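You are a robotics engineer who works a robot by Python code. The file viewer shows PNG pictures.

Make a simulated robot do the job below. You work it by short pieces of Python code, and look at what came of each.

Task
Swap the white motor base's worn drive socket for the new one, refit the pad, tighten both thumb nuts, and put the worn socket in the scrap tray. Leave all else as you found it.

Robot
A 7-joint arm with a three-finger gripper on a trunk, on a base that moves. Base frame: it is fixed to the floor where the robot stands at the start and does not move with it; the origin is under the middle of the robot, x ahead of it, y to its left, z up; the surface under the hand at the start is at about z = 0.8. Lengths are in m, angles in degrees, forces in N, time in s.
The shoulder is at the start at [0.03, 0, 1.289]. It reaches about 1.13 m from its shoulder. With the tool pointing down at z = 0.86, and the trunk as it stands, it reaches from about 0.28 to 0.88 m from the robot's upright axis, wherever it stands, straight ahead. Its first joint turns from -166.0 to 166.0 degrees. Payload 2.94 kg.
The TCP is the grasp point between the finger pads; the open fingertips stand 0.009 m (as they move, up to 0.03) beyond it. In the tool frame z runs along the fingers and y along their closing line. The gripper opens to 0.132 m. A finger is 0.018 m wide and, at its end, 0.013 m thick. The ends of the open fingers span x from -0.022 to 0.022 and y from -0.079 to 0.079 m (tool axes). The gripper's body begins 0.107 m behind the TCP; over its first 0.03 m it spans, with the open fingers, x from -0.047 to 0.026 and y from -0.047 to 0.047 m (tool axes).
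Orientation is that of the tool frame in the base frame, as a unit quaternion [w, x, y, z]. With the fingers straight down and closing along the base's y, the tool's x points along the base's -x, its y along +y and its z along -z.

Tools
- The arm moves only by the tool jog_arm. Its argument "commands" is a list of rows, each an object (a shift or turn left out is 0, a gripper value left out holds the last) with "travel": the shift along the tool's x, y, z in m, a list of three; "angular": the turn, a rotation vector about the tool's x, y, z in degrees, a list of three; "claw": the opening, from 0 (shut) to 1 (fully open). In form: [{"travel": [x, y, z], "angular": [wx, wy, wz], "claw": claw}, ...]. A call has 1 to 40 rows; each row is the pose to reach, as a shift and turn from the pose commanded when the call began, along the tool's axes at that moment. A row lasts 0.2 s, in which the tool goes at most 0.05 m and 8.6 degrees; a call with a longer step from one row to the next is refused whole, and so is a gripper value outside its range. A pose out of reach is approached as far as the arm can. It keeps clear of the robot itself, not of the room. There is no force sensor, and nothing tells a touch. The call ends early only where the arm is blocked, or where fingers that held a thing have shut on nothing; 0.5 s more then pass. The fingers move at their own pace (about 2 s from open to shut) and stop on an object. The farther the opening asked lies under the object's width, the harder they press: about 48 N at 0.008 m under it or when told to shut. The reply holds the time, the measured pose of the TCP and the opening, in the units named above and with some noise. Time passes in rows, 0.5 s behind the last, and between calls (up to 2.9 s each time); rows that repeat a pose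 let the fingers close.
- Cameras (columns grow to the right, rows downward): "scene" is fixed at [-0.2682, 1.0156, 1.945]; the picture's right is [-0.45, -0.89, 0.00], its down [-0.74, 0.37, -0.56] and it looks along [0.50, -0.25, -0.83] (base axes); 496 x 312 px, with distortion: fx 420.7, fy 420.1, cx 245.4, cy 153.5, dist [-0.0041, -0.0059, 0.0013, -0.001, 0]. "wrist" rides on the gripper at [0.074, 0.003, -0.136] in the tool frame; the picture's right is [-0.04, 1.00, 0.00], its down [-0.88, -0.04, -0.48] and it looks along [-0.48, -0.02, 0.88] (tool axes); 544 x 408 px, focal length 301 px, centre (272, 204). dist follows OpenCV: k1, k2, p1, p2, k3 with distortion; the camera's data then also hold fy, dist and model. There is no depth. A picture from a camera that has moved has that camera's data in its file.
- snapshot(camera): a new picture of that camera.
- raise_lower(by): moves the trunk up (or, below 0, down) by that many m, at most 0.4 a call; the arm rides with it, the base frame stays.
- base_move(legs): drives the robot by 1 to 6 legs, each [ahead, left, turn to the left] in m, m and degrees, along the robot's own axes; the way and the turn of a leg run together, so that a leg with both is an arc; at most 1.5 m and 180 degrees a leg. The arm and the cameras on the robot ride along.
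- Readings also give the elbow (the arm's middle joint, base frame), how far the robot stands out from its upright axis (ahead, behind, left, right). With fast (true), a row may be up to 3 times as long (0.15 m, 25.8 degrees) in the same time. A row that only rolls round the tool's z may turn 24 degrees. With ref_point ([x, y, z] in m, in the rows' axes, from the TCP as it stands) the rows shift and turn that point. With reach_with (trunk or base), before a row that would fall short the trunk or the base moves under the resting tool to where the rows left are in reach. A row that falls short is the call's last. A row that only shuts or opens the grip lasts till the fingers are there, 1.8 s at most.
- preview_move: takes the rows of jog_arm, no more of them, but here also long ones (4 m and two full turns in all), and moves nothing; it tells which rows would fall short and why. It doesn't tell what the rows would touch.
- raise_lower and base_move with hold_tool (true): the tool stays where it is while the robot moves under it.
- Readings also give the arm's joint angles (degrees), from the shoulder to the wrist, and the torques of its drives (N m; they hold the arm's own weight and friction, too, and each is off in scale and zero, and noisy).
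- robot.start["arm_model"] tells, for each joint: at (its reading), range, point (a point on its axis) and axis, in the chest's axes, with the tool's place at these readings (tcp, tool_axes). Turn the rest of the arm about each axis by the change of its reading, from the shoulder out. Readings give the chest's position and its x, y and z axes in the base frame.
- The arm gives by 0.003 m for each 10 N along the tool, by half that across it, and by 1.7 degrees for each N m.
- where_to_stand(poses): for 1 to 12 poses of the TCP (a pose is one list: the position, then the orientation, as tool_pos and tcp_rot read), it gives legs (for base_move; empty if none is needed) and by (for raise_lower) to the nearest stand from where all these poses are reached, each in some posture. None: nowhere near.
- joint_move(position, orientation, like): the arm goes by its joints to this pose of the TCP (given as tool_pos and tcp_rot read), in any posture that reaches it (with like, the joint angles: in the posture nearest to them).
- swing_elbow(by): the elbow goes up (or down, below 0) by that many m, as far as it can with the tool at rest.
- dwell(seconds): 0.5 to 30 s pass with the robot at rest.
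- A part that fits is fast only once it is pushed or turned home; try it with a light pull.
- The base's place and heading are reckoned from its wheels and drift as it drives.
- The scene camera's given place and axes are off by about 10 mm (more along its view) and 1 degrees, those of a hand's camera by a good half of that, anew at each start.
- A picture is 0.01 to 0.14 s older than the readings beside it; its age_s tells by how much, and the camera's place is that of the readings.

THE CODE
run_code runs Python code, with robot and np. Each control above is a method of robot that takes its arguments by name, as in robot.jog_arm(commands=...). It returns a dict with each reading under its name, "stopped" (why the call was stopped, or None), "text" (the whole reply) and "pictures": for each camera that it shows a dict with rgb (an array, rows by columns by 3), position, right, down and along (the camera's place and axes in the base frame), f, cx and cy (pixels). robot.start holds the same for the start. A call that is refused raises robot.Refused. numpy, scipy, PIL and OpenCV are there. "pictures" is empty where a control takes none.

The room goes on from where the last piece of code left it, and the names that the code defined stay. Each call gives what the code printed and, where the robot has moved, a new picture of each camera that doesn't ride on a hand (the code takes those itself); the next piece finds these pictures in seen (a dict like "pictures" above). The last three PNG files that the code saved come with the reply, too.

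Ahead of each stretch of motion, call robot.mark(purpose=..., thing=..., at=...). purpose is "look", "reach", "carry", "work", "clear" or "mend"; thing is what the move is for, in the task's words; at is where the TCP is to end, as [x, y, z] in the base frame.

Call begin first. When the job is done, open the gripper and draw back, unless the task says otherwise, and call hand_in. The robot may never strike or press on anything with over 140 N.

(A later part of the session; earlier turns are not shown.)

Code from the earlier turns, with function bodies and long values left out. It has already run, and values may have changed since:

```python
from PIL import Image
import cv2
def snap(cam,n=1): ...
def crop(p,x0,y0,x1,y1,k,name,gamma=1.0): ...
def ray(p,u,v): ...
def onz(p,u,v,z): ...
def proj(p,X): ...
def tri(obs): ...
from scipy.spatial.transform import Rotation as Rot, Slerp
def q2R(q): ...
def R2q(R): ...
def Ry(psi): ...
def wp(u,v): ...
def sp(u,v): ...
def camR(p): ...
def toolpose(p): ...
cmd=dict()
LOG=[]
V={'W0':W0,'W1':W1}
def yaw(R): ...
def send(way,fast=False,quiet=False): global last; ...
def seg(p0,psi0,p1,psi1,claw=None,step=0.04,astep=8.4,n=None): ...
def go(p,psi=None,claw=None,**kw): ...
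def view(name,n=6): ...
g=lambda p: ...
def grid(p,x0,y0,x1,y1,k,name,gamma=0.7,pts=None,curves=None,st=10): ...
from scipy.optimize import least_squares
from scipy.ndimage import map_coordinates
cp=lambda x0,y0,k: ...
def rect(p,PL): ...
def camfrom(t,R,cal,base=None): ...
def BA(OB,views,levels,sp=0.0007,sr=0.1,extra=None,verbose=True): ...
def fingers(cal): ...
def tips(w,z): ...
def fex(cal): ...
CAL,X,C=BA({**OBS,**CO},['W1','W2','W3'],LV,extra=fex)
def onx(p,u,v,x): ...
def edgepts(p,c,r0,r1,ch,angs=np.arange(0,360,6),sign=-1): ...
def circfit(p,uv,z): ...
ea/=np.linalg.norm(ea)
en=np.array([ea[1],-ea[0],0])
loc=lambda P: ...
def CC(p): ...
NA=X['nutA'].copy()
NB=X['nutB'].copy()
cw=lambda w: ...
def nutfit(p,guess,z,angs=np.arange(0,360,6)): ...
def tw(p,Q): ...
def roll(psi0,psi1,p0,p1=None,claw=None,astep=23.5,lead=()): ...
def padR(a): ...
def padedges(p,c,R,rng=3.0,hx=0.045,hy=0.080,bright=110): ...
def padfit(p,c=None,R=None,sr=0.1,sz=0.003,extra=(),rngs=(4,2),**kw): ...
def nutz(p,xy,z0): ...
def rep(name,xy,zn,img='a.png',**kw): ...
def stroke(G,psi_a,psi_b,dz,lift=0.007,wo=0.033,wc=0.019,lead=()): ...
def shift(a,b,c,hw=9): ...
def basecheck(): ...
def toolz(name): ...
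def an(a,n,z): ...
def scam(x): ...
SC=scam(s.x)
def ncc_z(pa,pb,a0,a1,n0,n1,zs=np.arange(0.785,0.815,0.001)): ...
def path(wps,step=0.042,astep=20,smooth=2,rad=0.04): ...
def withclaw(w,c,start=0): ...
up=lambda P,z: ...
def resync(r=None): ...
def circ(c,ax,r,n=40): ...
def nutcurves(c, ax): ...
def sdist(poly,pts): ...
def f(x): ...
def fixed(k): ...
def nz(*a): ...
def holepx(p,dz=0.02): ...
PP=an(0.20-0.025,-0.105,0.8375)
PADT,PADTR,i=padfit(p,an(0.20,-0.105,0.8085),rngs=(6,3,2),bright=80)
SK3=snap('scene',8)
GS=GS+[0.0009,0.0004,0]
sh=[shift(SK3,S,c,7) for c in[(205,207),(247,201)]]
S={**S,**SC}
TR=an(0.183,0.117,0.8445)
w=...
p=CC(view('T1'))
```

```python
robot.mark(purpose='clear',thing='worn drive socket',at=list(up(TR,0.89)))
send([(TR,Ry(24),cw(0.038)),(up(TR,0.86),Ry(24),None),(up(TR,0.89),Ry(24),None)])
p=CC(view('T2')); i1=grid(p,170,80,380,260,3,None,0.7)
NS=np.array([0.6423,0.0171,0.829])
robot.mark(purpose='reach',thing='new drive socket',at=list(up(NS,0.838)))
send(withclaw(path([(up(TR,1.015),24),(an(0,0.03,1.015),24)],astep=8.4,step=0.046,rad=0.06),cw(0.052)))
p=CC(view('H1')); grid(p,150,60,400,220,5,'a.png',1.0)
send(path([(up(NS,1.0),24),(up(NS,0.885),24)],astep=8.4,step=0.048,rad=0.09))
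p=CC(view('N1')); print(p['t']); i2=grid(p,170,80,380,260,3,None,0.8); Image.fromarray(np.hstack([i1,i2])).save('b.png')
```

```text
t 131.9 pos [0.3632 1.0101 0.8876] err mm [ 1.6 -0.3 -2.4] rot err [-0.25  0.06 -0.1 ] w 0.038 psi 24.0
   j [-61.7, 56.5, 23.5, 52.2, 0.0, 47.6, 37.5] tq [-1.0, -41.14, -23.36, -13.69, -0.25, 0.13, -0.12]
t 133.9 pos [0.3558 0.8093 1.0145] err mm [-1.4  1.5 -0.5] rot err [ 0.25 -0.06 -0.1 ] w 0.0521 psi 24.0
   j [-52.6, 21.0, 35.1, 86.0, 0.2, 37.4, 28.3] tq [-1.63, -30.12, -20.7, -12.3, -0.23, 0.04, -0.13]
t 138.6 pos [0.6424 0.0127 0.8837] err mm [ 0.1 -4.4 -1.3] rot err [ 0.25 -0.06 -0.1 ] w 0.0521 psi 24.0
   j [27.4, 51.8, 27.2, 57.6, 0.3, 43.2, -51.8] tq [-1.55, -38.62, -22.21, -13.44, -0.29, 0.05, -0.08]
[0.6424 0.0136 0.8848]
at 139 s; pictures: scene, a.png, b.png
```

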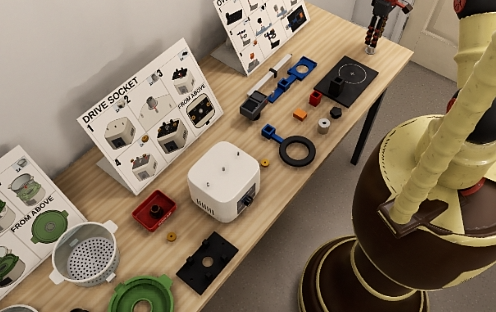

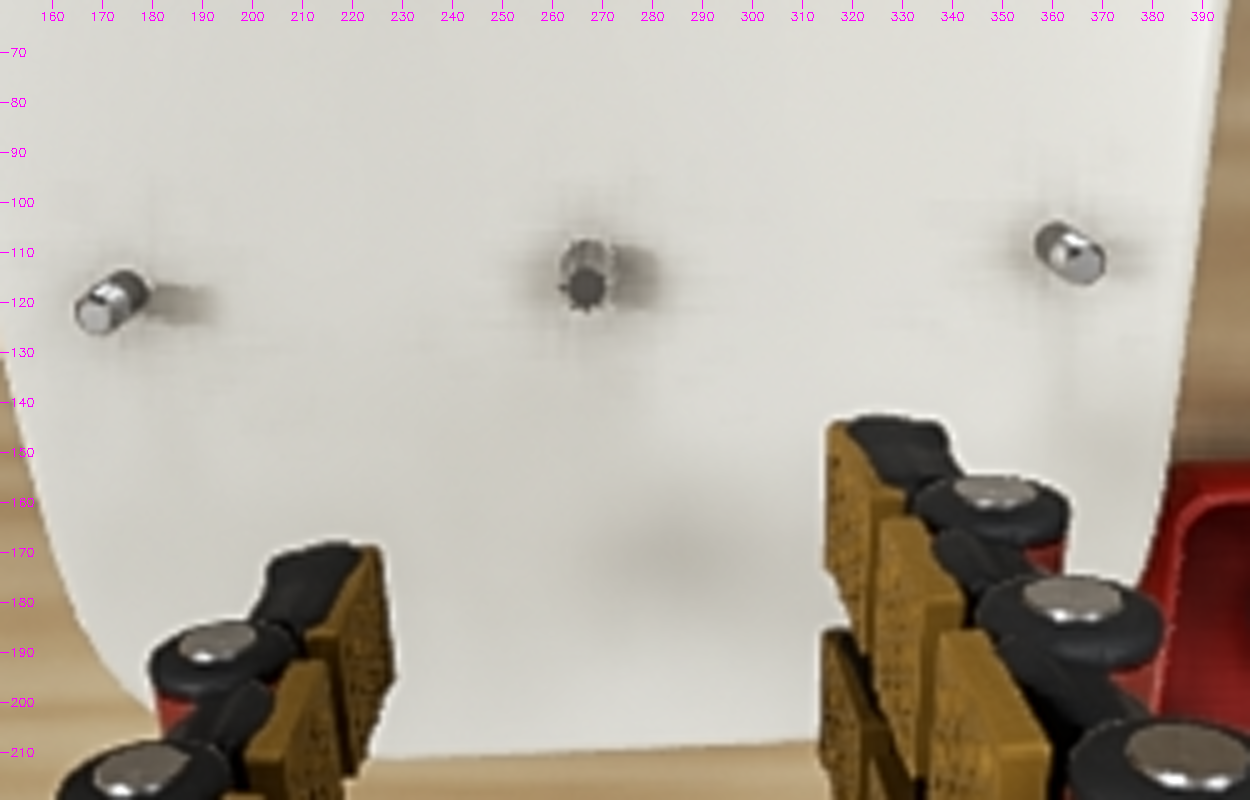

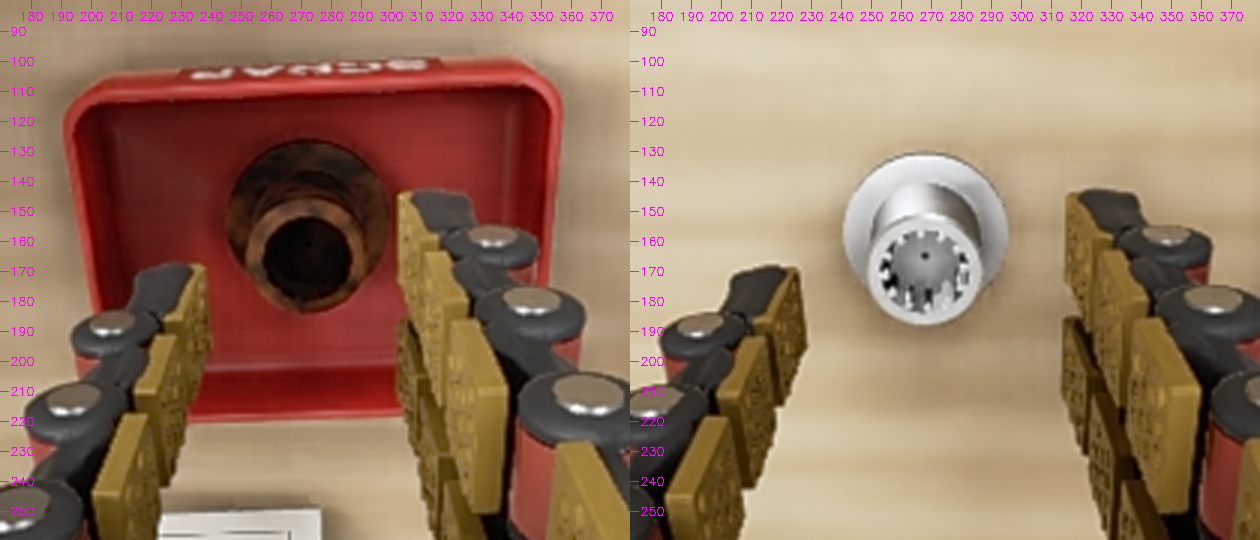

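```python
def topview(p,c,half,res,gamma=1.0,stretch=True):
    xx,yy=np.meshgrid(np.arange(-half,half,res),np.arange(half,-half,-res)); P=np.array(c)+xx[...,None]*(-ea)+yy[...,None]*en
    a=rect(p,P).astype(float)
    if stretch: a=(a-a.min())/(a.max()-a.min())*255
    return (255*(a/255)**gamma).astype(np.uint8)
def harm(p,c,r,ns=range(5,21)):
    t=np.radians(np.arange(0,360,2.)); uv=proj(p,np.array(c)+r*np.c_[np.cos(t),np.sin(t),0*t]); v=map_coordinates(p['f32'].mean(2),[uv[:,1],uv[:,0]],order=3)
    o=[(n,np.mean((v-v.mean())*np.exp(1j*n*t))) for n in ns]; o.sort(key=lambda x:-abs(x[1]))
    return [(n,round(float(abs(a)),1),round(float(np.degrees(np.angle(a))/n%(360/n)),1)) for n,a in o[:3]]
p=CC(V['N1']); Bl=p['f32'][...,2]-p['f32'][...,0]
e=edgepts(p,(268,157),23,32,Bl,np.arange(150,391,5)); e2=edgepts(p,(268,169),16,23,Bl,np.arange(35,146,5))
for z in(0.801,0.804,0.807,0.81): print(z,circfit(p,e,z),circfit(p,e2,z+0.025))
grid(p,230,120,310,200,10,'b.png',1.0,curves=[e,e2])
q=CC(V['H1']); sh=onz(q,266.7,116.7,0.948); print('shaft',sh,harm(q,sh,0.0034), onz(q,168.7,122.6,0.949),onz(q,366.7,112.4,0.949))
qa=CC(V['A3']); so=onz(qa,274,59.7,0.963); print('worn',harm(qa,so,0.0094))
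sn=onz(p,268,169.3,0.831); print('new',sn,harm(p,sn,0.009))
Image.fromarray(np.hstack([topview(q,sh,0.008,0.00004),topview(qa,so,0.016,0.00008,0.6),topview(p,sn,0.016,0.00008)])).save('a.png')
```

```text
0.801 (array([0.6473, 0.0134, 0.0211]), 0.08) (array([0.6474, 0.0136, 0.0133]), 0.07)
0.804 (array([0.6463, 0.0131, 0.0208]), 0.08) (array([0.6463, 0.0132, 0.0131]), 0.07)
0.807 (array([0.6453, 0.0127, 0.0205]), 0.08) (array([0.6451, 0.0128, 0.0129]), 0.07)
0.81 (array([0.6443, 0.0124, 0.0202]), 0.07) (array([0.644 , 0.0124, 0.0127]), 0.07)
shaft [0.3294 0.7972 0.948 ] [(9, 4.2, 40.0), (8, 3.8, 5.7), (12, 2.6, 8.4)] [0.357  0.7374 0.949 ] [0.3023 0.8577 0.949 ]
worn [(12, 0.7, 24.9), (7, 0.5, 2.5), (6, 0.4, 42.7)]
new [0.6448 0.0128 0.831 ] [(12, 28.7, 27.4), (13, 13.6, 23.9), (11, 11.9, 10.7)]
at 139 s; pictures: b.png, a.png
```

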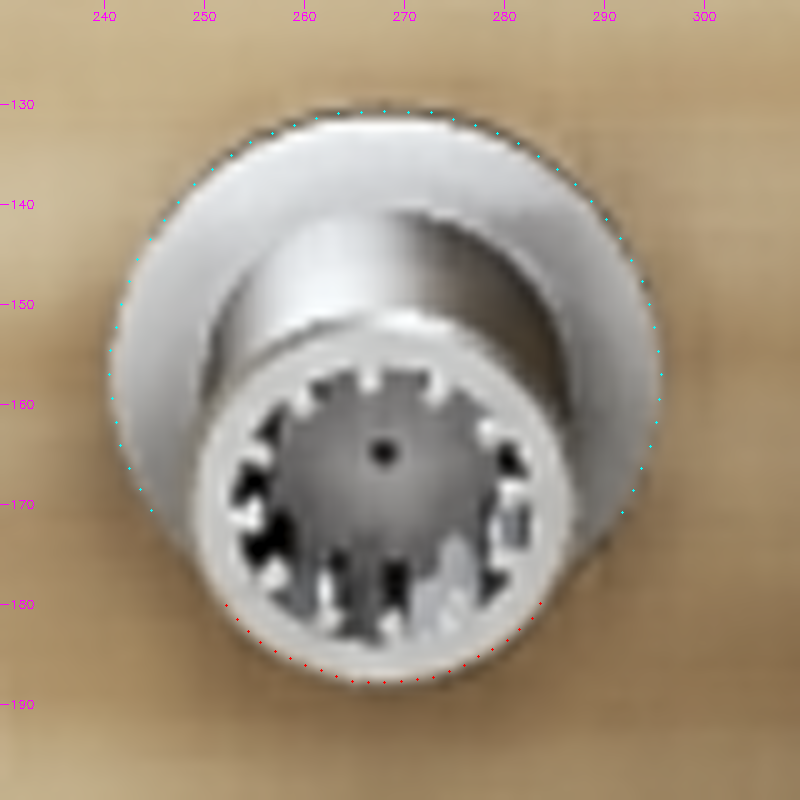

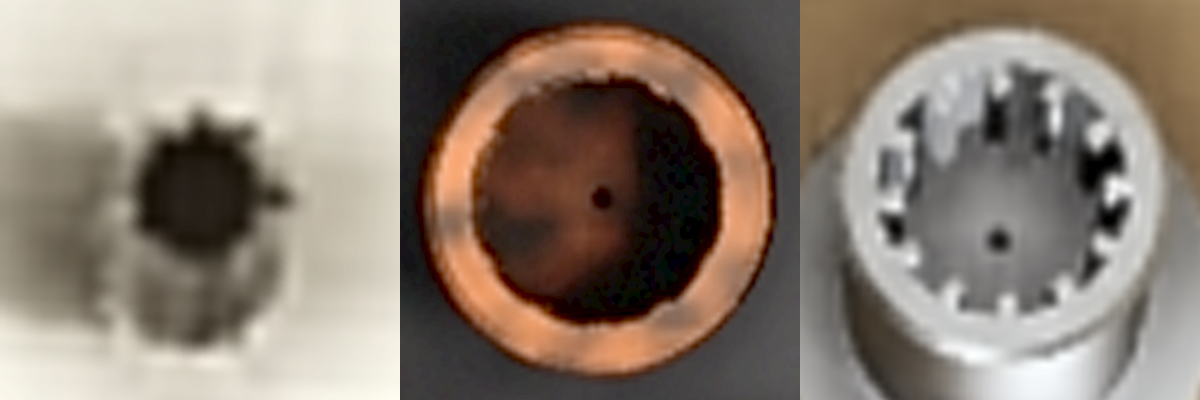

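```python
p=CC(V['N1']); GN=cmd['p']+np.array([0.646,0.013,0.839])-p['t']
send([(up(GN,0.868),Ry(24),cw(0.040)),(up(GN,0.850),Ry(24),None),(GN,Ry(24),None),(GN,Ry(24),cw(0.019))])
p=CC(view('N2')); print(p['t']); i1=grid(p,220,130,320,230,6,None,0.8)
robot.mark(purpose='carry',thing='new drive socket',at=list(up(GS,0.972)))
send([(up(GN,0.850),Ry(24),None),(up(GN,0.875),Ry(24),None)])
p=CC(view('N3')); print(p['t']); Image.fromarray(np.hstack([i1,grid(p,220,130,320,230,6,None,0.8)])).save('a.png')
```

```text
t 142.1 pos [0.6464 0.0166 0.8385] err mm [ 0.5  0.1 -0.7] rot err [0.42 0.21 0.01] w 0.0273 psi 24.0
   j [27.1, 56.9, 27.0, 54.4, 0.4, 41.6, -51.6] tq [-1.01, -39.61, -22.54, -13.18, -0.2, 0.22, -0.17]
[0.6461 0.0151 0.8394]
t 142.9 pos [0.6457 0.0172 0.8739] err mm [-0.2  0.7 -1.1] rot err [0.42 0.21 0.01] w 0.0273 psi 24.0
   j [27.1, 53.1, 27.0, 56.7, 0.4, 43.2, -51.6] tq [-1.56, -40.69, -23.42, -13.99, -0.2, 0.13, -0.08]
[0.6439 0.0157 0.8743]
at 143 s; pictures: scene, a.png
```

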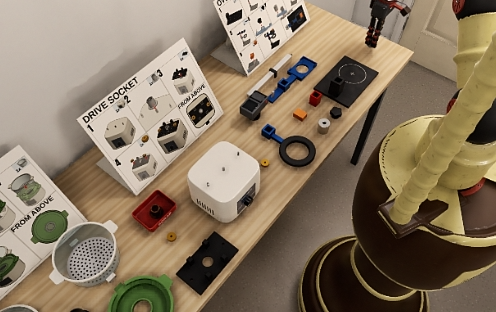

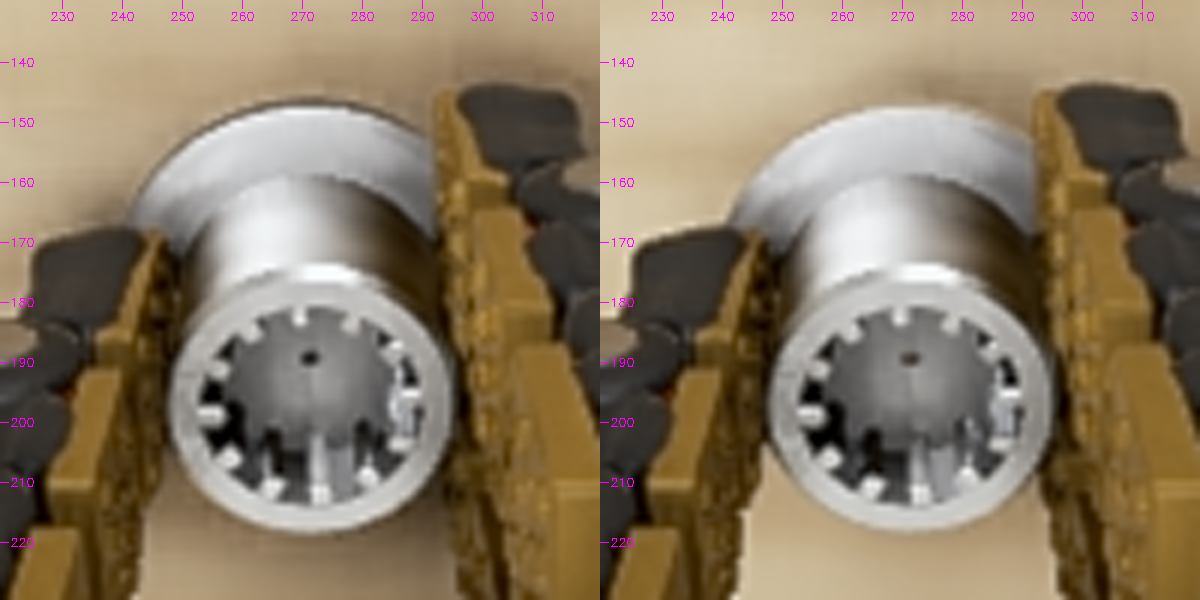

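```python
p=CC(V['N2']); sn=onz(p,271.6,197,p['t'][2]-0.009); print('in hand',p['R'].T@(sn-p['t']),harm(p,sn,0.009),yaw(p['R']))
PSI=21.5
send(path([(up(GN,1.02),24),(up(GS,1.03),PSI),(up(GS,0.993),PSI)],astep=8.4,step=0.046,rad=0.08))
p=CC(view('N4')); print(p['t'])
grid(p,145,120,400,240,5,'a.png',1.0,proj(p,[up(NA,0.949),up(NB,0.949)]));
```

```text
in hand [-0.0004  0.0009  0.009 ] [(12, 35.4, 27.4), (13, 12.1, 23.3), (5, 6.0, 32.1)] 23.85584031426091
t 148.6 pos [0.3321 0.7953 0.9935] err mm [2.7 0.6 0.5] rot err [ 0.05  0.36 -0.18] w 0.0273 psi 21.5
   j [-53.9, 19.7, 37.5, 88.9, 0.4, 33.9, 31.9] tq [-1.54, -29.53, -20.06, -11.27, -0.3, 0.07, -0.09]
[0.3312 0.7963 0.9941]
at 149 s; pictures: scene, a.png
```

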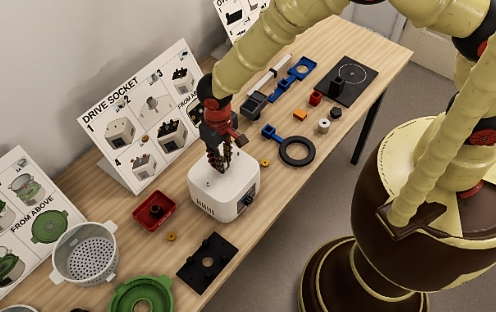

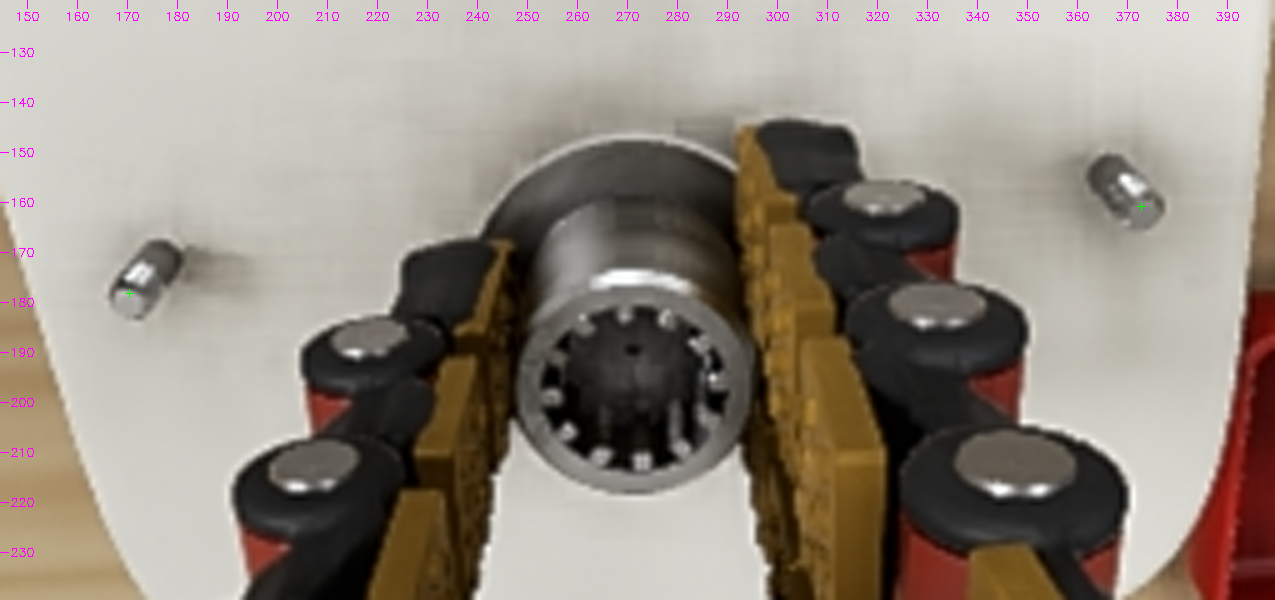

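```python
def studs(p,gA,gB,L=0.1313):
    f=lambda z:np.linalg.norm(onz(p,*gA,z)-onz(p,*gB,z))-L
    from scipy.optimize import brentq
    z=brentq(f,0.93,0.97); return onz(p,*gA,z),onz(p,*gB,z)
def studcurves(p,P): return [proj(p,circ(P,[0,0,1],0.002,14)),proj(p,circ(P-[0,0,0.0135],[0,0,1],0.003,20))]
a_,b_=studs(p,(373.3,161.6),(170.3,180.0)); print(a_,b_,(a_+b_)/2)
q=CC(V['H1']); a2,b2=studs(q,(366.7,112.4),(168.7,122.6)); print(a2,b2,(a2+b2)/2,[onz(q,266.7,116.7,z) for z in(a2[2],a2[2]-0.002)])
q2=CC(V['N2']); Bl=q2['f32'][...,2]-q2['f32'][...,0]
e=edgepts(q2,(271,176),25,34,Bl,np.arange(205,305,3)); e2=edgepts(q2,(271.5,197),18,26,Bl,np.r_[np.arange(-10,190,4)])
T=lambda P:q2['R'].T@(np.array(P)-q2['t'])
for dz in(0.033,0.034,0.035):
    z=q2['t'][2]-dz; f1=circfit(q2,e,z)[0];f2=circfit(q2,e2,z+0.025)[0]; print(T(up(f1,z)),f1[2],T(up(f2,z+0.025)),f2[2],T(onz(q2,271.2,189.2,z+0.016)))
sb=tw(p,[[-0.0002,0.0008,0.037]])[0]; print('socket bottom',sb,'offset',(a_+b_)/2-sb)
Image.fromarray(np.hstack([grid(p,155,158,190,193,14,None,1,curves=studcurves(p,b_)),grid(p,352,140,387,175,14,None,1,curves=studcurves(p,a_))])).save('a.png')
```

```text
[0.3033 0.8555 0.9496] [0.3576 0.736  0.9496] [0.3305 0.7958 0.9496]
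[0.3022 0.8572 0.9504] [0.3566 0.7377 0.9504] [0.3294 0.7974 0.9504] [array([0.3289, 0.7971, 0.9504]), array([0.3293, 0.7972, 0.9484])]
[0.0008 0.0005 0.033 ] 0.019520351873815168 [0.0006 0.0011 0.008 ] 0.013627632043804076 [0.0005 0.0007 0.017 ]
[0.0003 0.0004 0.034 ] 0.019635757370161402 [0.0002 0.0011 0.009 ] 0.013721836419421105 [0.     0.0007 0.018 ]
[-0.0001  0.0004  0.035 ] 0.019751165937154702 [-0.0003  0.0011  0.01  ] 0.01381604086706039 [-0.0004  0.0006  0.019 ]
socket bottom [0.3309 0.797  0.9571] offset [-0.0004 -0.0012 -0.0074]
at 149 s; pictures: a.png
```

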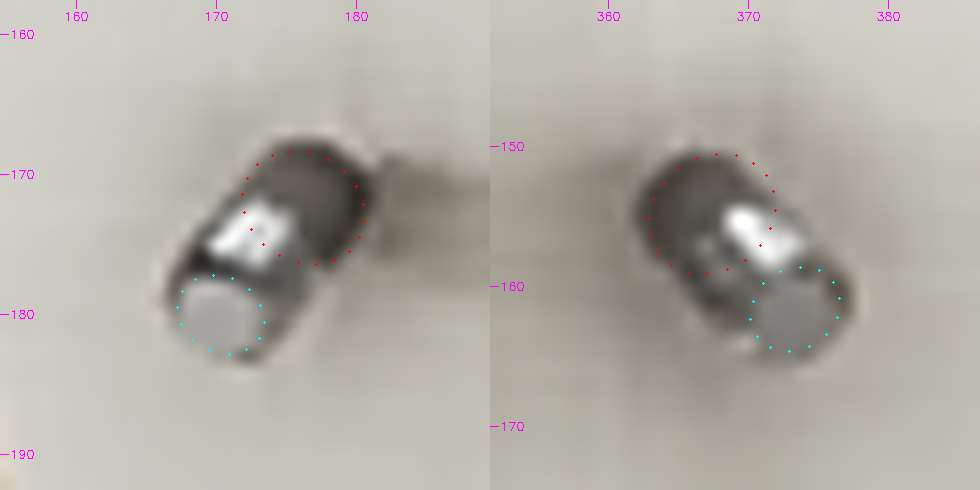

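```python
GI=cmd['p']+[-0.0002,-0.0008,0]
def upto(zs,G=None,psi=None):
    G=cmd['p'] if G is None else G; return send([(up(G,z),Ry(cmd['psi'] if psi is None else psi),None) for z in zs])
def studtrack(name,ref,gA,gB):
    p=CC(view(name)); r=CC(V[ref]); a,b=studs(r,gA,gB); out=[]
    for P,g0 in((a,gA),(b,gB)):
        g1=proj(p,P)[0]; A=g(V[ref]);B=g(V[name]); x,y=int(round(g0[0])),int(round(g0[1])); hw=7
        M=np.array([[1,0,x-hw+g1[0]-g0[0]],[0,1,y-hw+g1[1]-g0[1]]],np.float32)
        cc_,M=cv2.findTransformECC(A[y-hw:y+hw+1,x-hw:x+hw+1],B,M,cv2.MOTION_TRANSLATION,(3,100,1e-6),None,1); out.append(np.array(g0)+M[:,2]-[x-hw,y-hw])
    a,b=studs(p,*out); m=(a+b)/2; print(name,'tool rel. to stud tops mm',np.round(1e3*(p['t']-m),1),'raw',p['t'],'px',np.round(out,2).tolist()); return p,p['t']-m
GAB=((373.3,161.6),(170.3,180.0))
upto([0.988,0.985,0.9825,0.980],GI); p,d=studtrack('N5','N4',*GAB)
if d[2]<0.033:
    upto([0.977,0.974,0.9715,0.970]); p,d=studtrack('N6','N4',*GAB)
print([shift(V['N4'],p,c,6) for c in[(271,149),(271,214)]])
grid(p,145,120,400,240,5,'a.png',1.0);
```

```text
t 149.6 pos [0.3309 0.795  0.9812] err mm [1.7 1.1 1.2] rot err [ 0.03  0.47 -0.18] w 0.027 psi 21.5
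   j [-53.7, 20.9, 38.0, 88.4, 0.8, 32.8, 31.4] tq [0.93, -27.57, -19.28, -11.27, -0.55, -0.39, -0.16]
N5 tool rel. to stud tops mm [-0.1 -1.  32.6] raw [0.3291 0.7955 0.9812] px [[380.42, 170.44], [166.44, 189.76]]
t 150.7 pos [0.3321 0.7945 0.976 ] err mm [2.9 0.6 6. ] rot err [-0.13  0.09 -0.18] w 0.027 psi 21.5
   j [-53.8, 21.6, 38.0, 87.9, 0.2, 32.4, 32.0] tq [-1.84, -20.78, -14.54, -7.87, -0.16, -0.73, -0.14]
N6 tool rel. to stud tops mm [ 0.9 -0.7 28.1] raw [0.3315 0.7948 0.9779] px [[383.51, 171.15], [164.03, 190.85]]
[(array([-0.84, -1.5 ]), 0.924), (array([0.41, 0.52]), 0.954)]
at 151 s; pictures: scene, a.png
```

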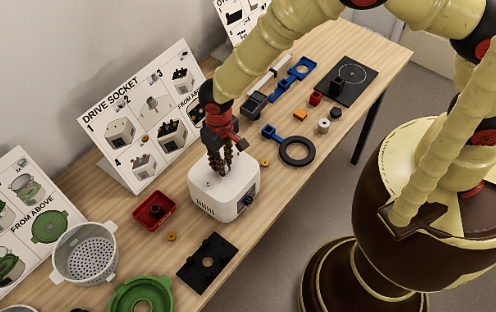

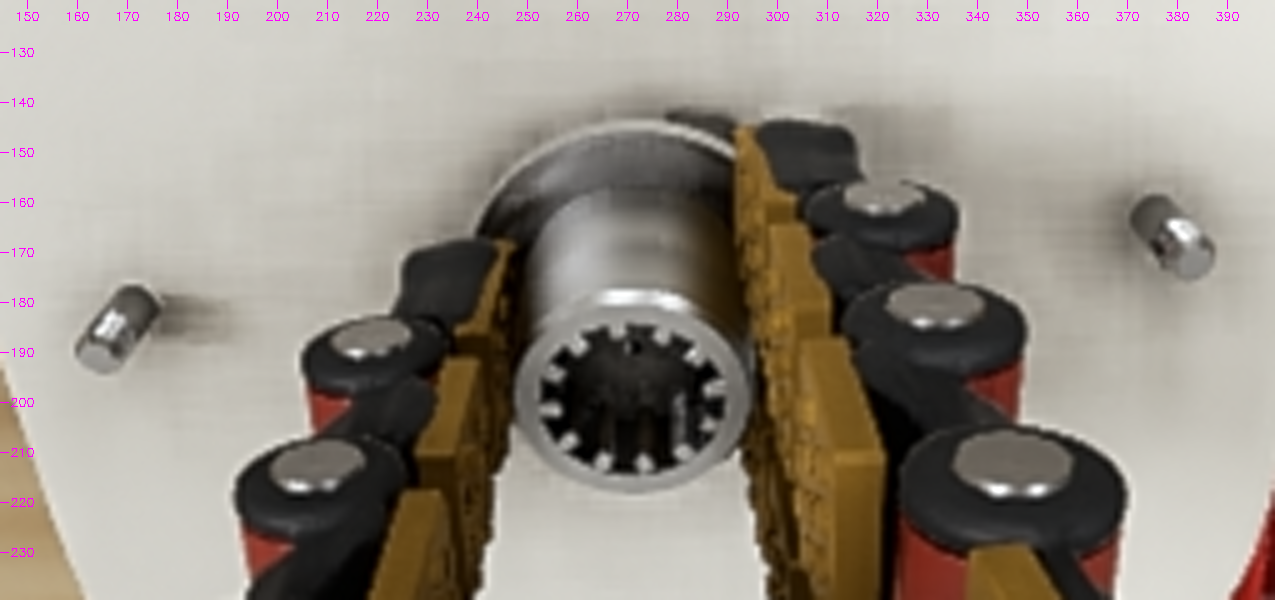

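```python
Image.fromarray(np.hstack([grid(V[k],235,135,305,225,7,None,0.8) for k in('N4','N5','N6')])).save('a.png')
S={**snap('scene',8),**SC}; grid(S,195,140,255,200,14,'b.png',1.0);
```

```text
at 151 s; pictures: a.png, b.png
```

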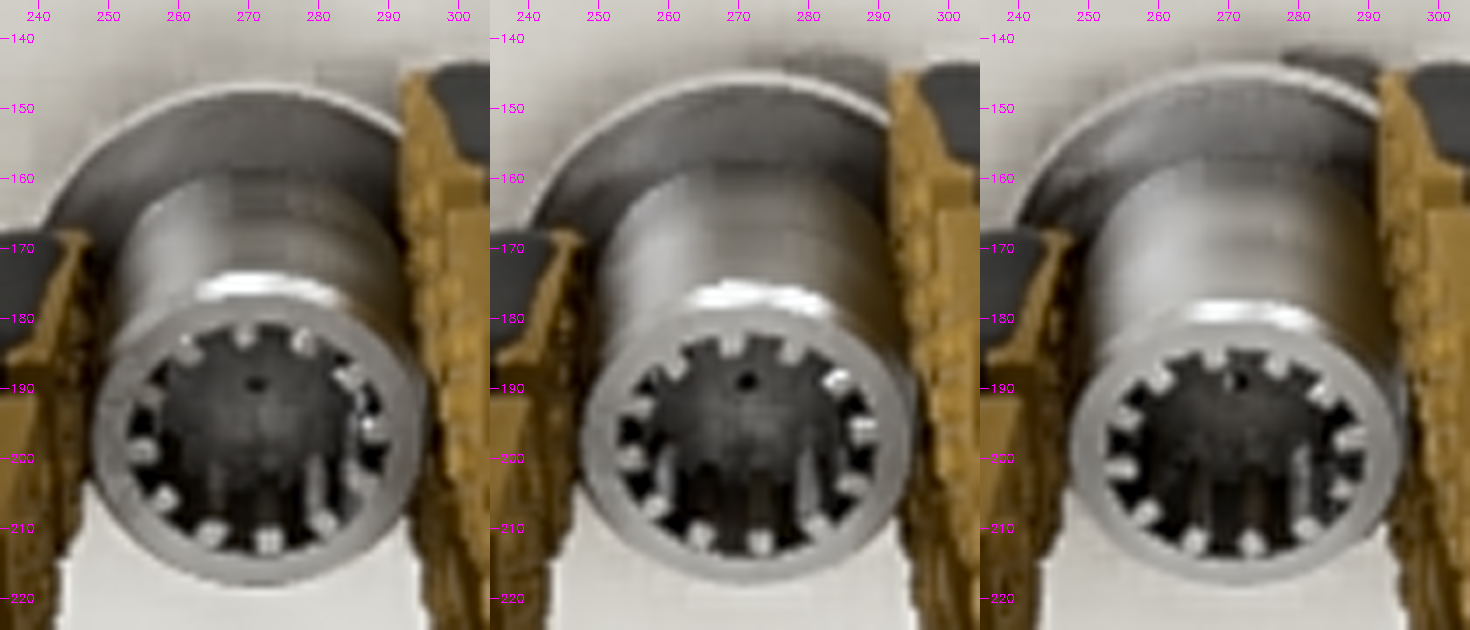

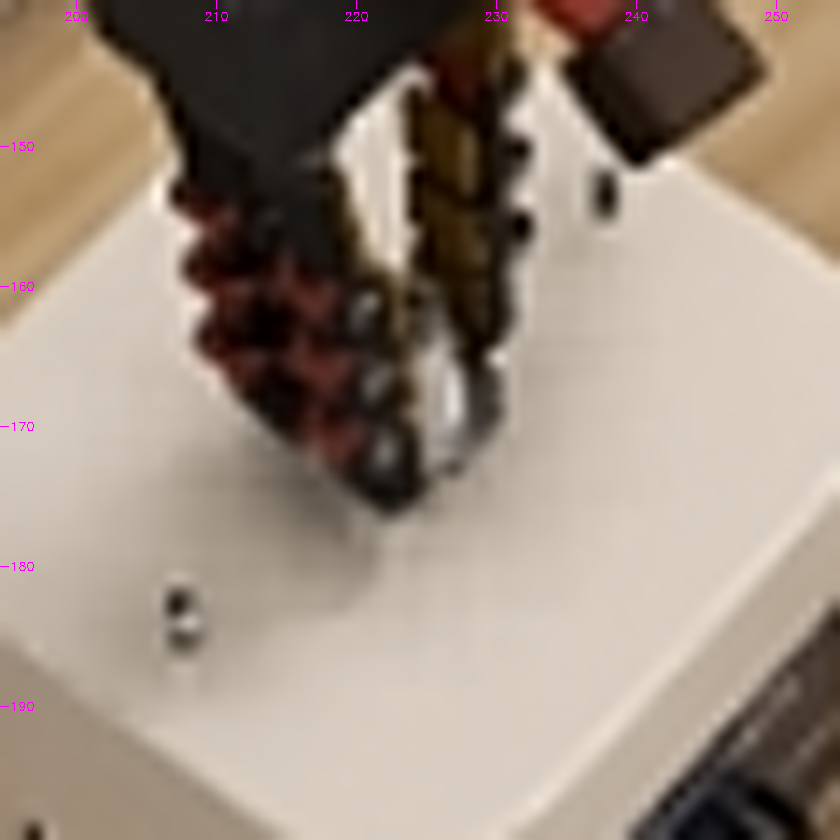

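```python
ct=camfrom(np.zeros(3),np.eye(3),CAL)
tA=[(245,335),(303,341),(348,377),(370,425),(363,483),(323,523),(268,541),(210,533),(165,497),(143,449),(151,395),(189,352)]
tB=[(731,344),(792,348),(838,380),(862,427),(853,483),(815,524),(760,543),(700,537),(655,505),(632,455),(640,405),(675,364)]
tC=[(1213,359),(1277,363),(1324,393),(1350,438),(1345,490),(1307,528),(1252,545),(1194,540),(1146,512),(1123,468),(1127,417),(1160,379)]
def sockfit(name,teeth,hole,fl,x0=None):
    Yv=V[name]['f32'].mean(2); teeth=np.array(teeth)
    def f(x):
        R=Rot.from_rotvec([x[3],x[4],0]).as_matrix(); t=x[5]+np.radians(30)*np.arange(12)
        Q=x[:3]+np.c_[0.0093*np.cos(t),0.0093*np.sin(t),0*t]@R.T
        r1=(proj(ct,Q)-teeth).ravel()/0.3; r2=(proj(ct,x[:3]+R@[0,0,0.0092])[0]-hole)/0.25
        r3=(proj(ct,x[:3]+R@[0.0198,0,0.025])[0,1]-fl)/0.3
        return np.r_[r1,r2,r3,(x[2]-0.009)/0.001]
    s=least_squares(f,[0,0,0.009,0,0,0],x_scale=[1e-3]*3+[.05]*3); x=s.x; R=Rot.from_rotvec([x[3],x[4],0]).as_matrix()
    print(name,'top',np.round(x[:3]*1e3,1),'tilt',np.round(np.degrees(x[3:]),1),'bottom',np.round(1e3*(x[:3]+R@[0,0,0.028]),1),'cost',round(s.cost,1)); return x
for nm,t,off,ho,fl in(('N4',tA,0,(256,384),87),('N5',tB,490,(747,381),73),('N6',tC,980,(1241,381),63)):
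    k=cp(235,135,7); sockfit(nm,[k(u-off,v) for u,v in t],k(ho[0]-off,ho[1]),k(0,fl)[1])
    p,d=studtrack.__call__(nm+'_',nm,*GAB) if False else (CC(V[nm]),None)
for nm,gg in(('N4',GAB),('N5',([380.42,170.44],[166.44,189.76])),('N6',([383.51,171.15],[164.03,190.85]))):
    p=CC(V[nm]); a,b=studs(p,*gg); print(nm,'stud mid in tool',np.round(1e3*p['R'].T@((a+b)/2-p['t']),1))
p=CC(V['P2']); grid(p,245,95,300,310,5,'a.png',0.6);
for l in LOG[-3:]: print(l[0]['p'],l[1]['tool_pos'],l[1]['joint torques'])
```

```text
N4 top [-1.8  0.6 11.4] tilt [ 0.   2.4 -3.5] bottom [-0.6  0.6 39.4] cost 21.2
N5 top [-1.4  0.6  9.9] tilt [ 0.4  6.6 -4.9] bottom [ 1.8  0.5 37.7] cost 21.3
N6 top [-1.8  0.5  9. ] tilt [-2.5 11.9 -7.1] bottom [ 3.9  1.7 36.3] cost 24.2
N4 stud mid in tool [ 0.6 -0.2 44.4]
N5 stud mid in tool [-0.8  0.8 32.6]
N6 stud mid in tool [ 0.6  1.  28.1]
[0.3294 0.7947 0.993 ] [0.3321, 0.7953, 0.9935] [-1.54, -29.53, -20.06, -11.27, -0.3, 0.07, -0.09]
[0.3292 0.7939 0.98  ] [0.3309, 0.795, 0.9812] [0.93, -27.57, -19.28, -11.27, -0.55, -0.39, -0.16]
[0.3292 0.7939 0.97  ] [0.3321, 0.7945, 0.976] [-1.84, -20.78, -14.54, -7.87, -0.16, -0.73, -0.14]
at 151 s; pictures: a.png
```

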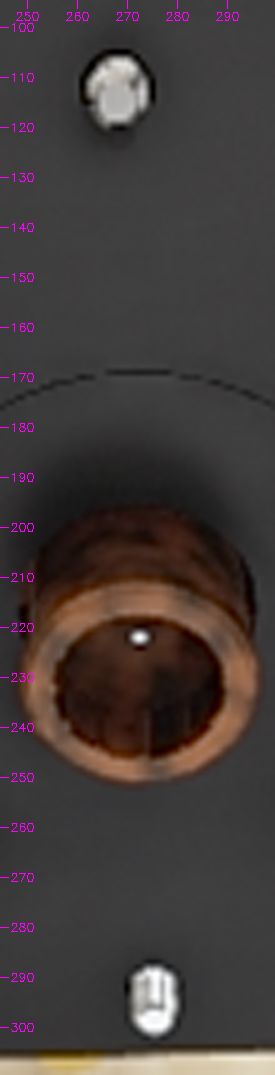

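```python
Rt=Ry(PSI); GI2=GI+Rt@[0.0027,0.0006,0]
robot.mark(purpose='work',thing='new drive socket',at=list(up(GI2,0.971)))
send([(up(GI,0.9745),Rt,None),(up((GI+GI2)/2,0.9745),Rt,None),(up(GI2,0.974),Rt,None)])
p,d=studtrack('N7','N4',*GAB)
Image.fromarray(np.hstack([grid(V[k],235,135,305,225,7,None,0.8) for k in('N4','N6','N7')])).save('a.png')
```

```text
t 151.4 pos [0.3319 0.7945 0.9759] err mm [5.4 1.  1.9] rot err [-0.09 -0.13 -0.18] w 0.027 psi 21.5
   j [-54.0, 21.1, 38.2, 88.4, -0.2, 31.9, 32.7] tq [-5.03, -25.31, -16.31, -7.98, 0.46, 0.49, -0.2]
N7 tool rel. to stud tops mm [ 0.8 -0.6 27.8] raw [0.3299 0.7947 0.978 ] px [[383.69, 171.15], [163.93, 190.81]]
at 151 s; pictures: scene, a.png
```

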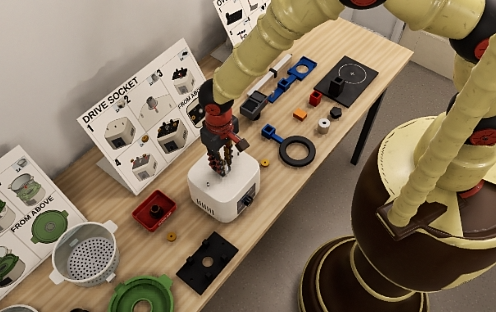

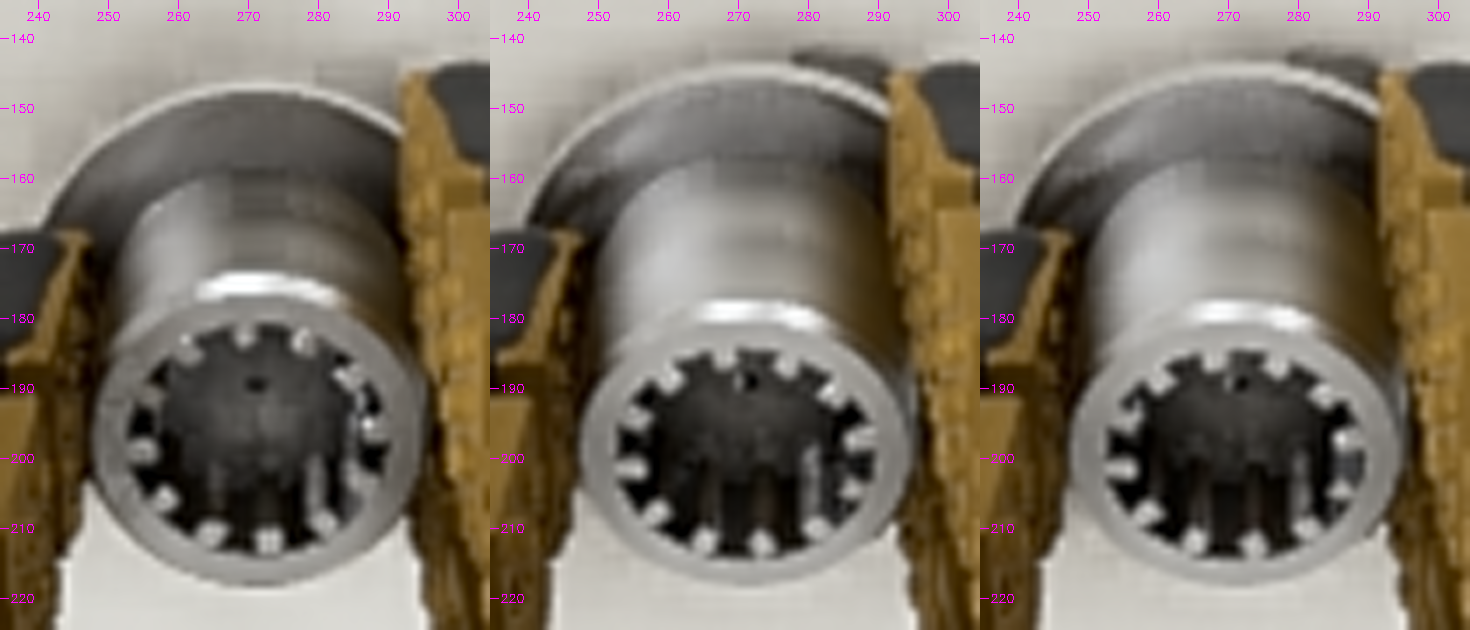

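```python
robot.mark(purpose='mend',thing='new drive socket',at=list(up(GI,0.976)))
send([(up(GI,0.976),Rt,None),(up(GI,0.976),Rt,cw(0.034))])
p,d=studtrack('N8','N4',*GAB)
Image.fromarray(np.hstack([grid(V[k],230,130,310,225,6,None,0.8) for k in('N4','N7','N8')])).save('a.png')
```

```text
t 152.9 pos [0.3311 0.7927 0.9751] err mm [ 1.9 -1.2 -0.9] rot err [ 0.16  0.38 -0.18] w 0.0337 psi 21.5
   j [-53.7, 20.9, 38.3, 88.6, 0.7, 31.9, 31.6] tq [-2.05, -29.46, -19.87, -10.68, -0.37, 0.06, -0.06]
N8 tool rel. to stud tops mm [ 0.6 -1.5 27. ] raw [0.3299 0.7944 0.976 ] px [[384.7, 172.56], [164.42, 192.9]]
at 153 s; pictures: scene, a.png
```

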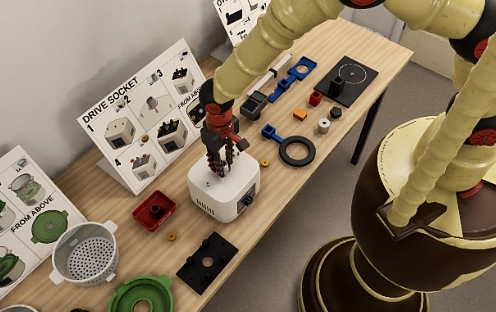

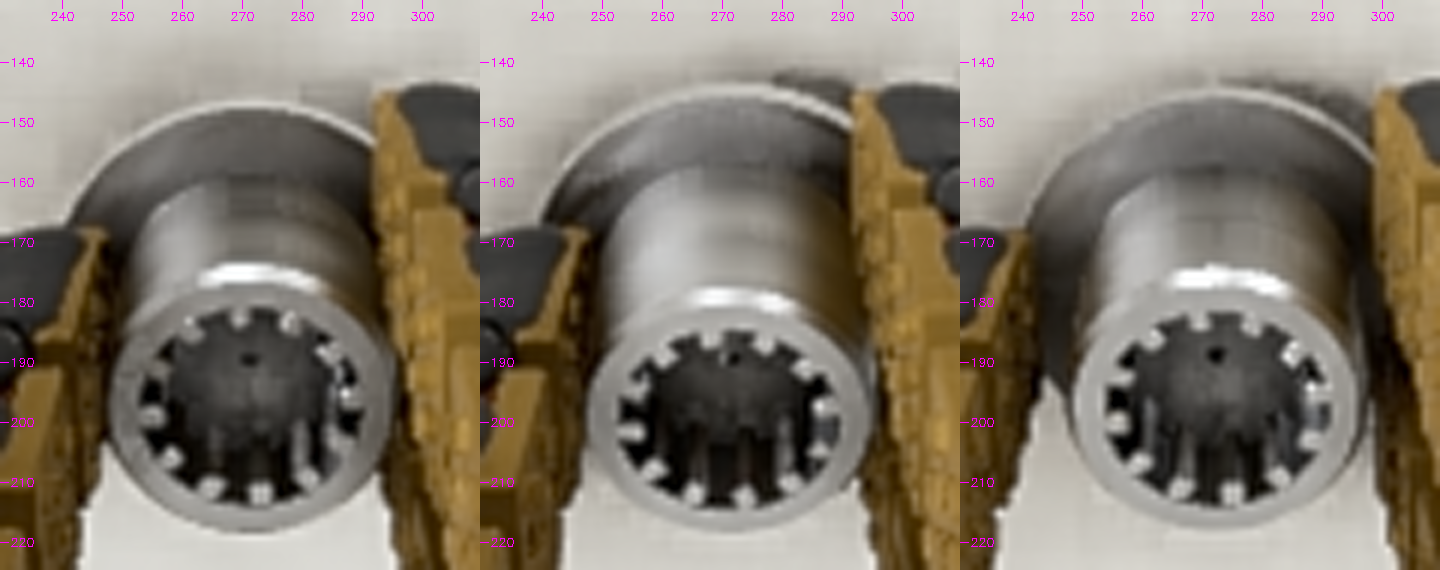

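```python
GI=GI+[-0.0005,0.0012,0]
robot.mark(purpose='work',thing='new drive socket',at=list(up(GI,0.968)))
send([(up(GI,0.974),Rt,cw(0.0298))]+[(up(GI,z),Rt,None) for z in(0.972,0.970,0.967,0.964,0.961,0.959)])
p,d=studtrack('N9','N8',[384.7,172.56],[164.42,192.9])
Image.fromarray(np.hstack([grid(V[k],230,130,310,230,6,None,0.8) for k in('N4','N8','N9')])).save('a.png')
```

```text
t 154.6 pos [0.3295 0.7955 0.9669] err mm [0.8 0.4 7.9] rot err [ 0.07  0.25 -0.18] w 0.0301 psi 21.5
   j [-54.0, 22.4, 38.5, 87.6, 0.4, 31.5, 32.1] tq [-2.43, -19.23, -14.07, -8.63, -0.18, -1.4, -0.05]
N9 tool rel. to stud tops mm [-1.4 -0.8 18.4] raw [0.3282 0.7959 0.9669] px [[387.29, 181.28], [158.25, 201.52]]
at 155 s; pictures: scene, a.png
```

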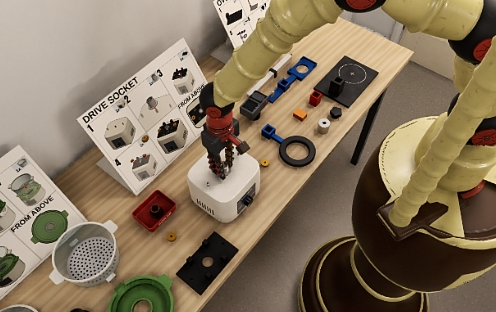

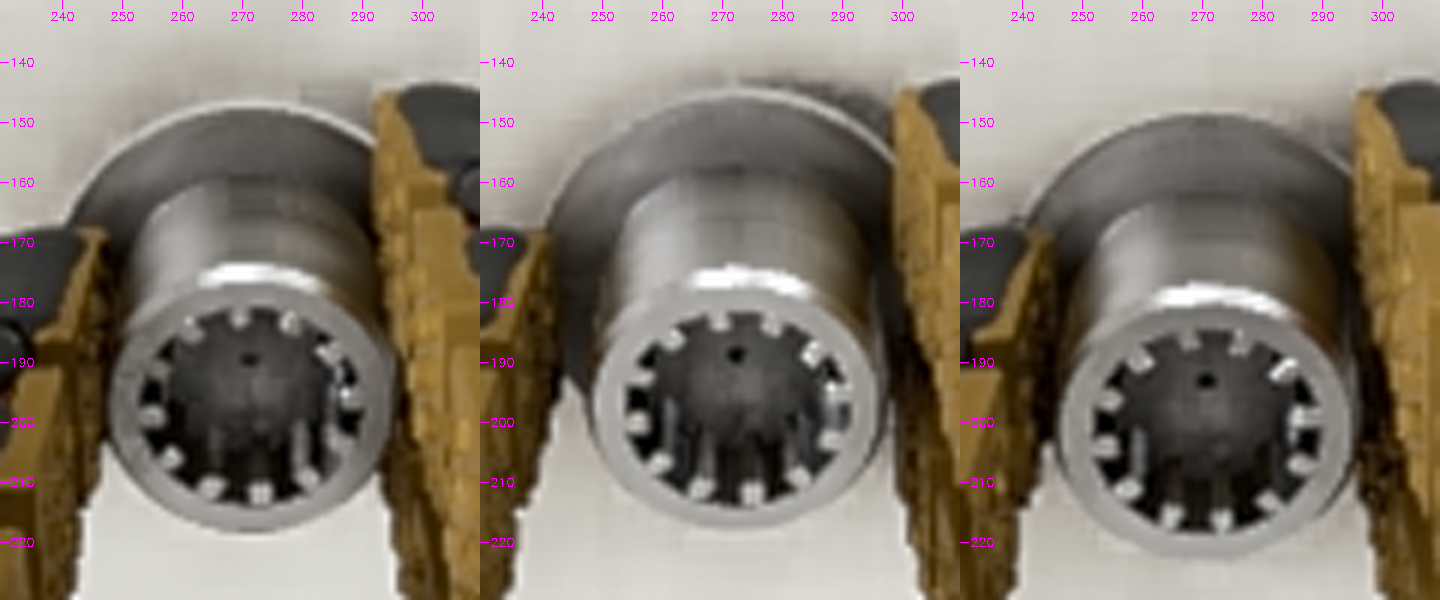

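```python
GI=GI+[0.0005,0.0002,0]
send([(up(GI,0.9665),Rt,None),(up(GI,0.972),Rt,None),(up(GI,0.972),Rt,cw(0.021))])
p,d0=studtrack('N10','N8',[384.7,172.56],[164.42,192.9])
send([(up(GI,0.9748),Rt,None)])
p,d1=studtrack('N11','N8',[384.7,172.56],[164.42,192.9])
print([shift(V['N10'],V['N11'],c,7) for c in[(271,149),(271,216),(384,172),(164,193)]])
Image.fromarray(np.hstack([grid(V[k],230,130,310,230,6,None,0.8) for k in('K2','N10','N11')])).save('a.png')
```

```text
t 156.4 pos [0.3296 0.7948 0.9707] err mm [ 0.4 -0.5 -1.3] rot err [ 0.18  0.27 -0.05] w 0.0267 psi 21.5
   j [-54.0, 21.3, 38.5, 88.4, 0.4, 31.5, 31.9] tq [-3.34, -29.41, -20.41, -11.39, 0.12, -0.01, -0.1]
N10 tool rel. to stud tops mm [-0.9 -1.2 22.8] raw [0.3282 0.7937 0.9714] px [[385.47, 177.92], [161.27, 197.63]]
t 156.8 pos [0.3296 0.7949 0.9707] err mm [ 0.4 -0.4 -4.1] rot err [ 0.07  0.25 -0.18] w 0.0267 psi 21.5
   j [-54.0, 21.4, 38.5, 88.4, 0.5, 31.7, 31.9] tq [-3.77, -34.05, -23.64, -13.24, 0.11, 0.02, -0.09]
N11 tool rel. to stud tops mm [-0.9 -1.1 22.8] raw [0.3284 0.7948 0.9713] px [[385.52, 177.95], [161.29, 197.56]]
[(array([0.01, 0.01]), 1.0), (array([ 0.02, -0.01]), 1.0), (array([0.05, 0.03]), 0.996), (array([ 0.03, -0.05]), 0.999)]
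at 157 s; pictures: scene, a.png
```

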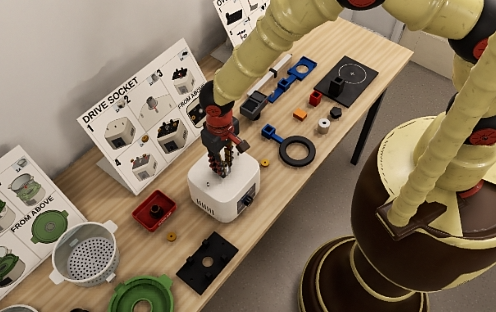

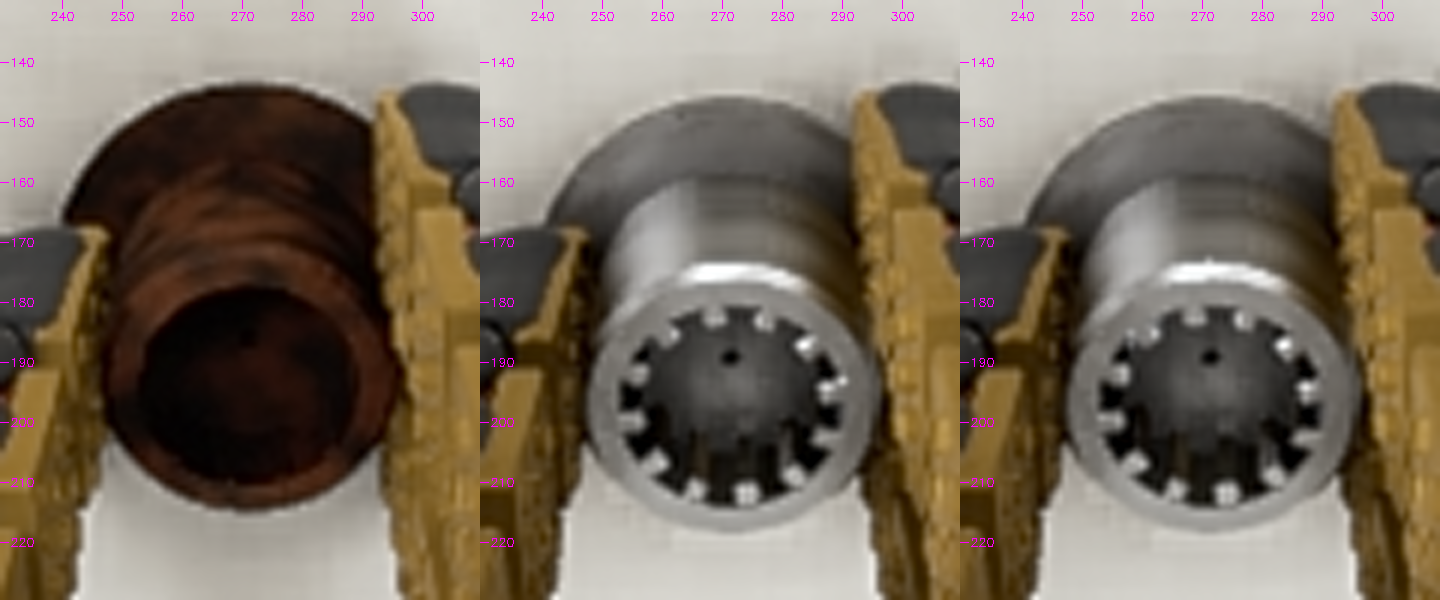

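```python
robot.mark(purpose='clear',thing='new drive socket',at=list(up(GI,1.005)))
send([(up(GI,0.9725),Rt,None),(up(GI,0.9725),Rt,cw(0.040)),(up(GI,0.987),Rt,None),(up(GI,1.005),Rt,None)])
p,d=studtrack('N12','N4',*GAB); i1=grid(p,150,100,400,230,4,'b.png',0.9)
robot.mark(purpose='reach',thing='pad',at=list(up(PP,0.838)))
send(withclaw(path([(up(PP,1.01),100),(up(PP,0.868),114.6)],astep=8.4,step=0.042,rad=0.05),cw(0.096),1))
p=CC(view('P6')); c,R,i=padfit(p,PADT,rngs=(6,3,2),bright=80); print(c,i,p['t'],p['R'].T@(c-p['t']),np.degrees(np.arctan2(R[1,0],R[0,0]))+90-yaw(p['R']))
grid(p,0,0,544,408,2,'a.png',0.7,st=50);
```

```text
t 158.5 pos [0.3304 0.7949 1.0049] err mm [ 1.2 -0.4 -0.1] rot err [-0.06  0.34 -0.18] w 0.0401 psi 21.5
   j [-53.8, 18.8, 37.1, 89.3, 0.5, 34.8, 31.8] tq [-1.42, -28.64, -20.69, -11.75, -0.37, 0.17, -0.07]
N12 tool rel. to stud tops mm [-0.1 -1.7 55.4] raw [0.3308 0.7947 1.0043] px [[370.66, 158.25], [177.97, 176.03]]
t 161.7 pos [0.1626 0.9105 0.868 ] err mm [ 0.2 -1.6  0. ] rot err [-0.06 -0.1  -0.2 ] w 0.0965 psi 114.6
   j [-74.4, 35.3, 39.4, 78.3, -0.1, 26.8, -40.3] tq [-1.1, -33.21, -19.56, -9.37, -0.19, 0.11, -0.03]
[0.1515 0.9342 0.8097] {'d': array([-0.86, -0.08, -1.35]), 'rot': array([-0.64, -0.39,  0.25]), 'sd': array([0.05, 0.05, 0.15]), 'n': 206, 'rms': 0.15} [0.1612 0.9122 0.8684] [-0.0243 -0.0003  0.0586] -0.09927604473286067
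at 162 s; pictures: scene, b.png, a.png
```

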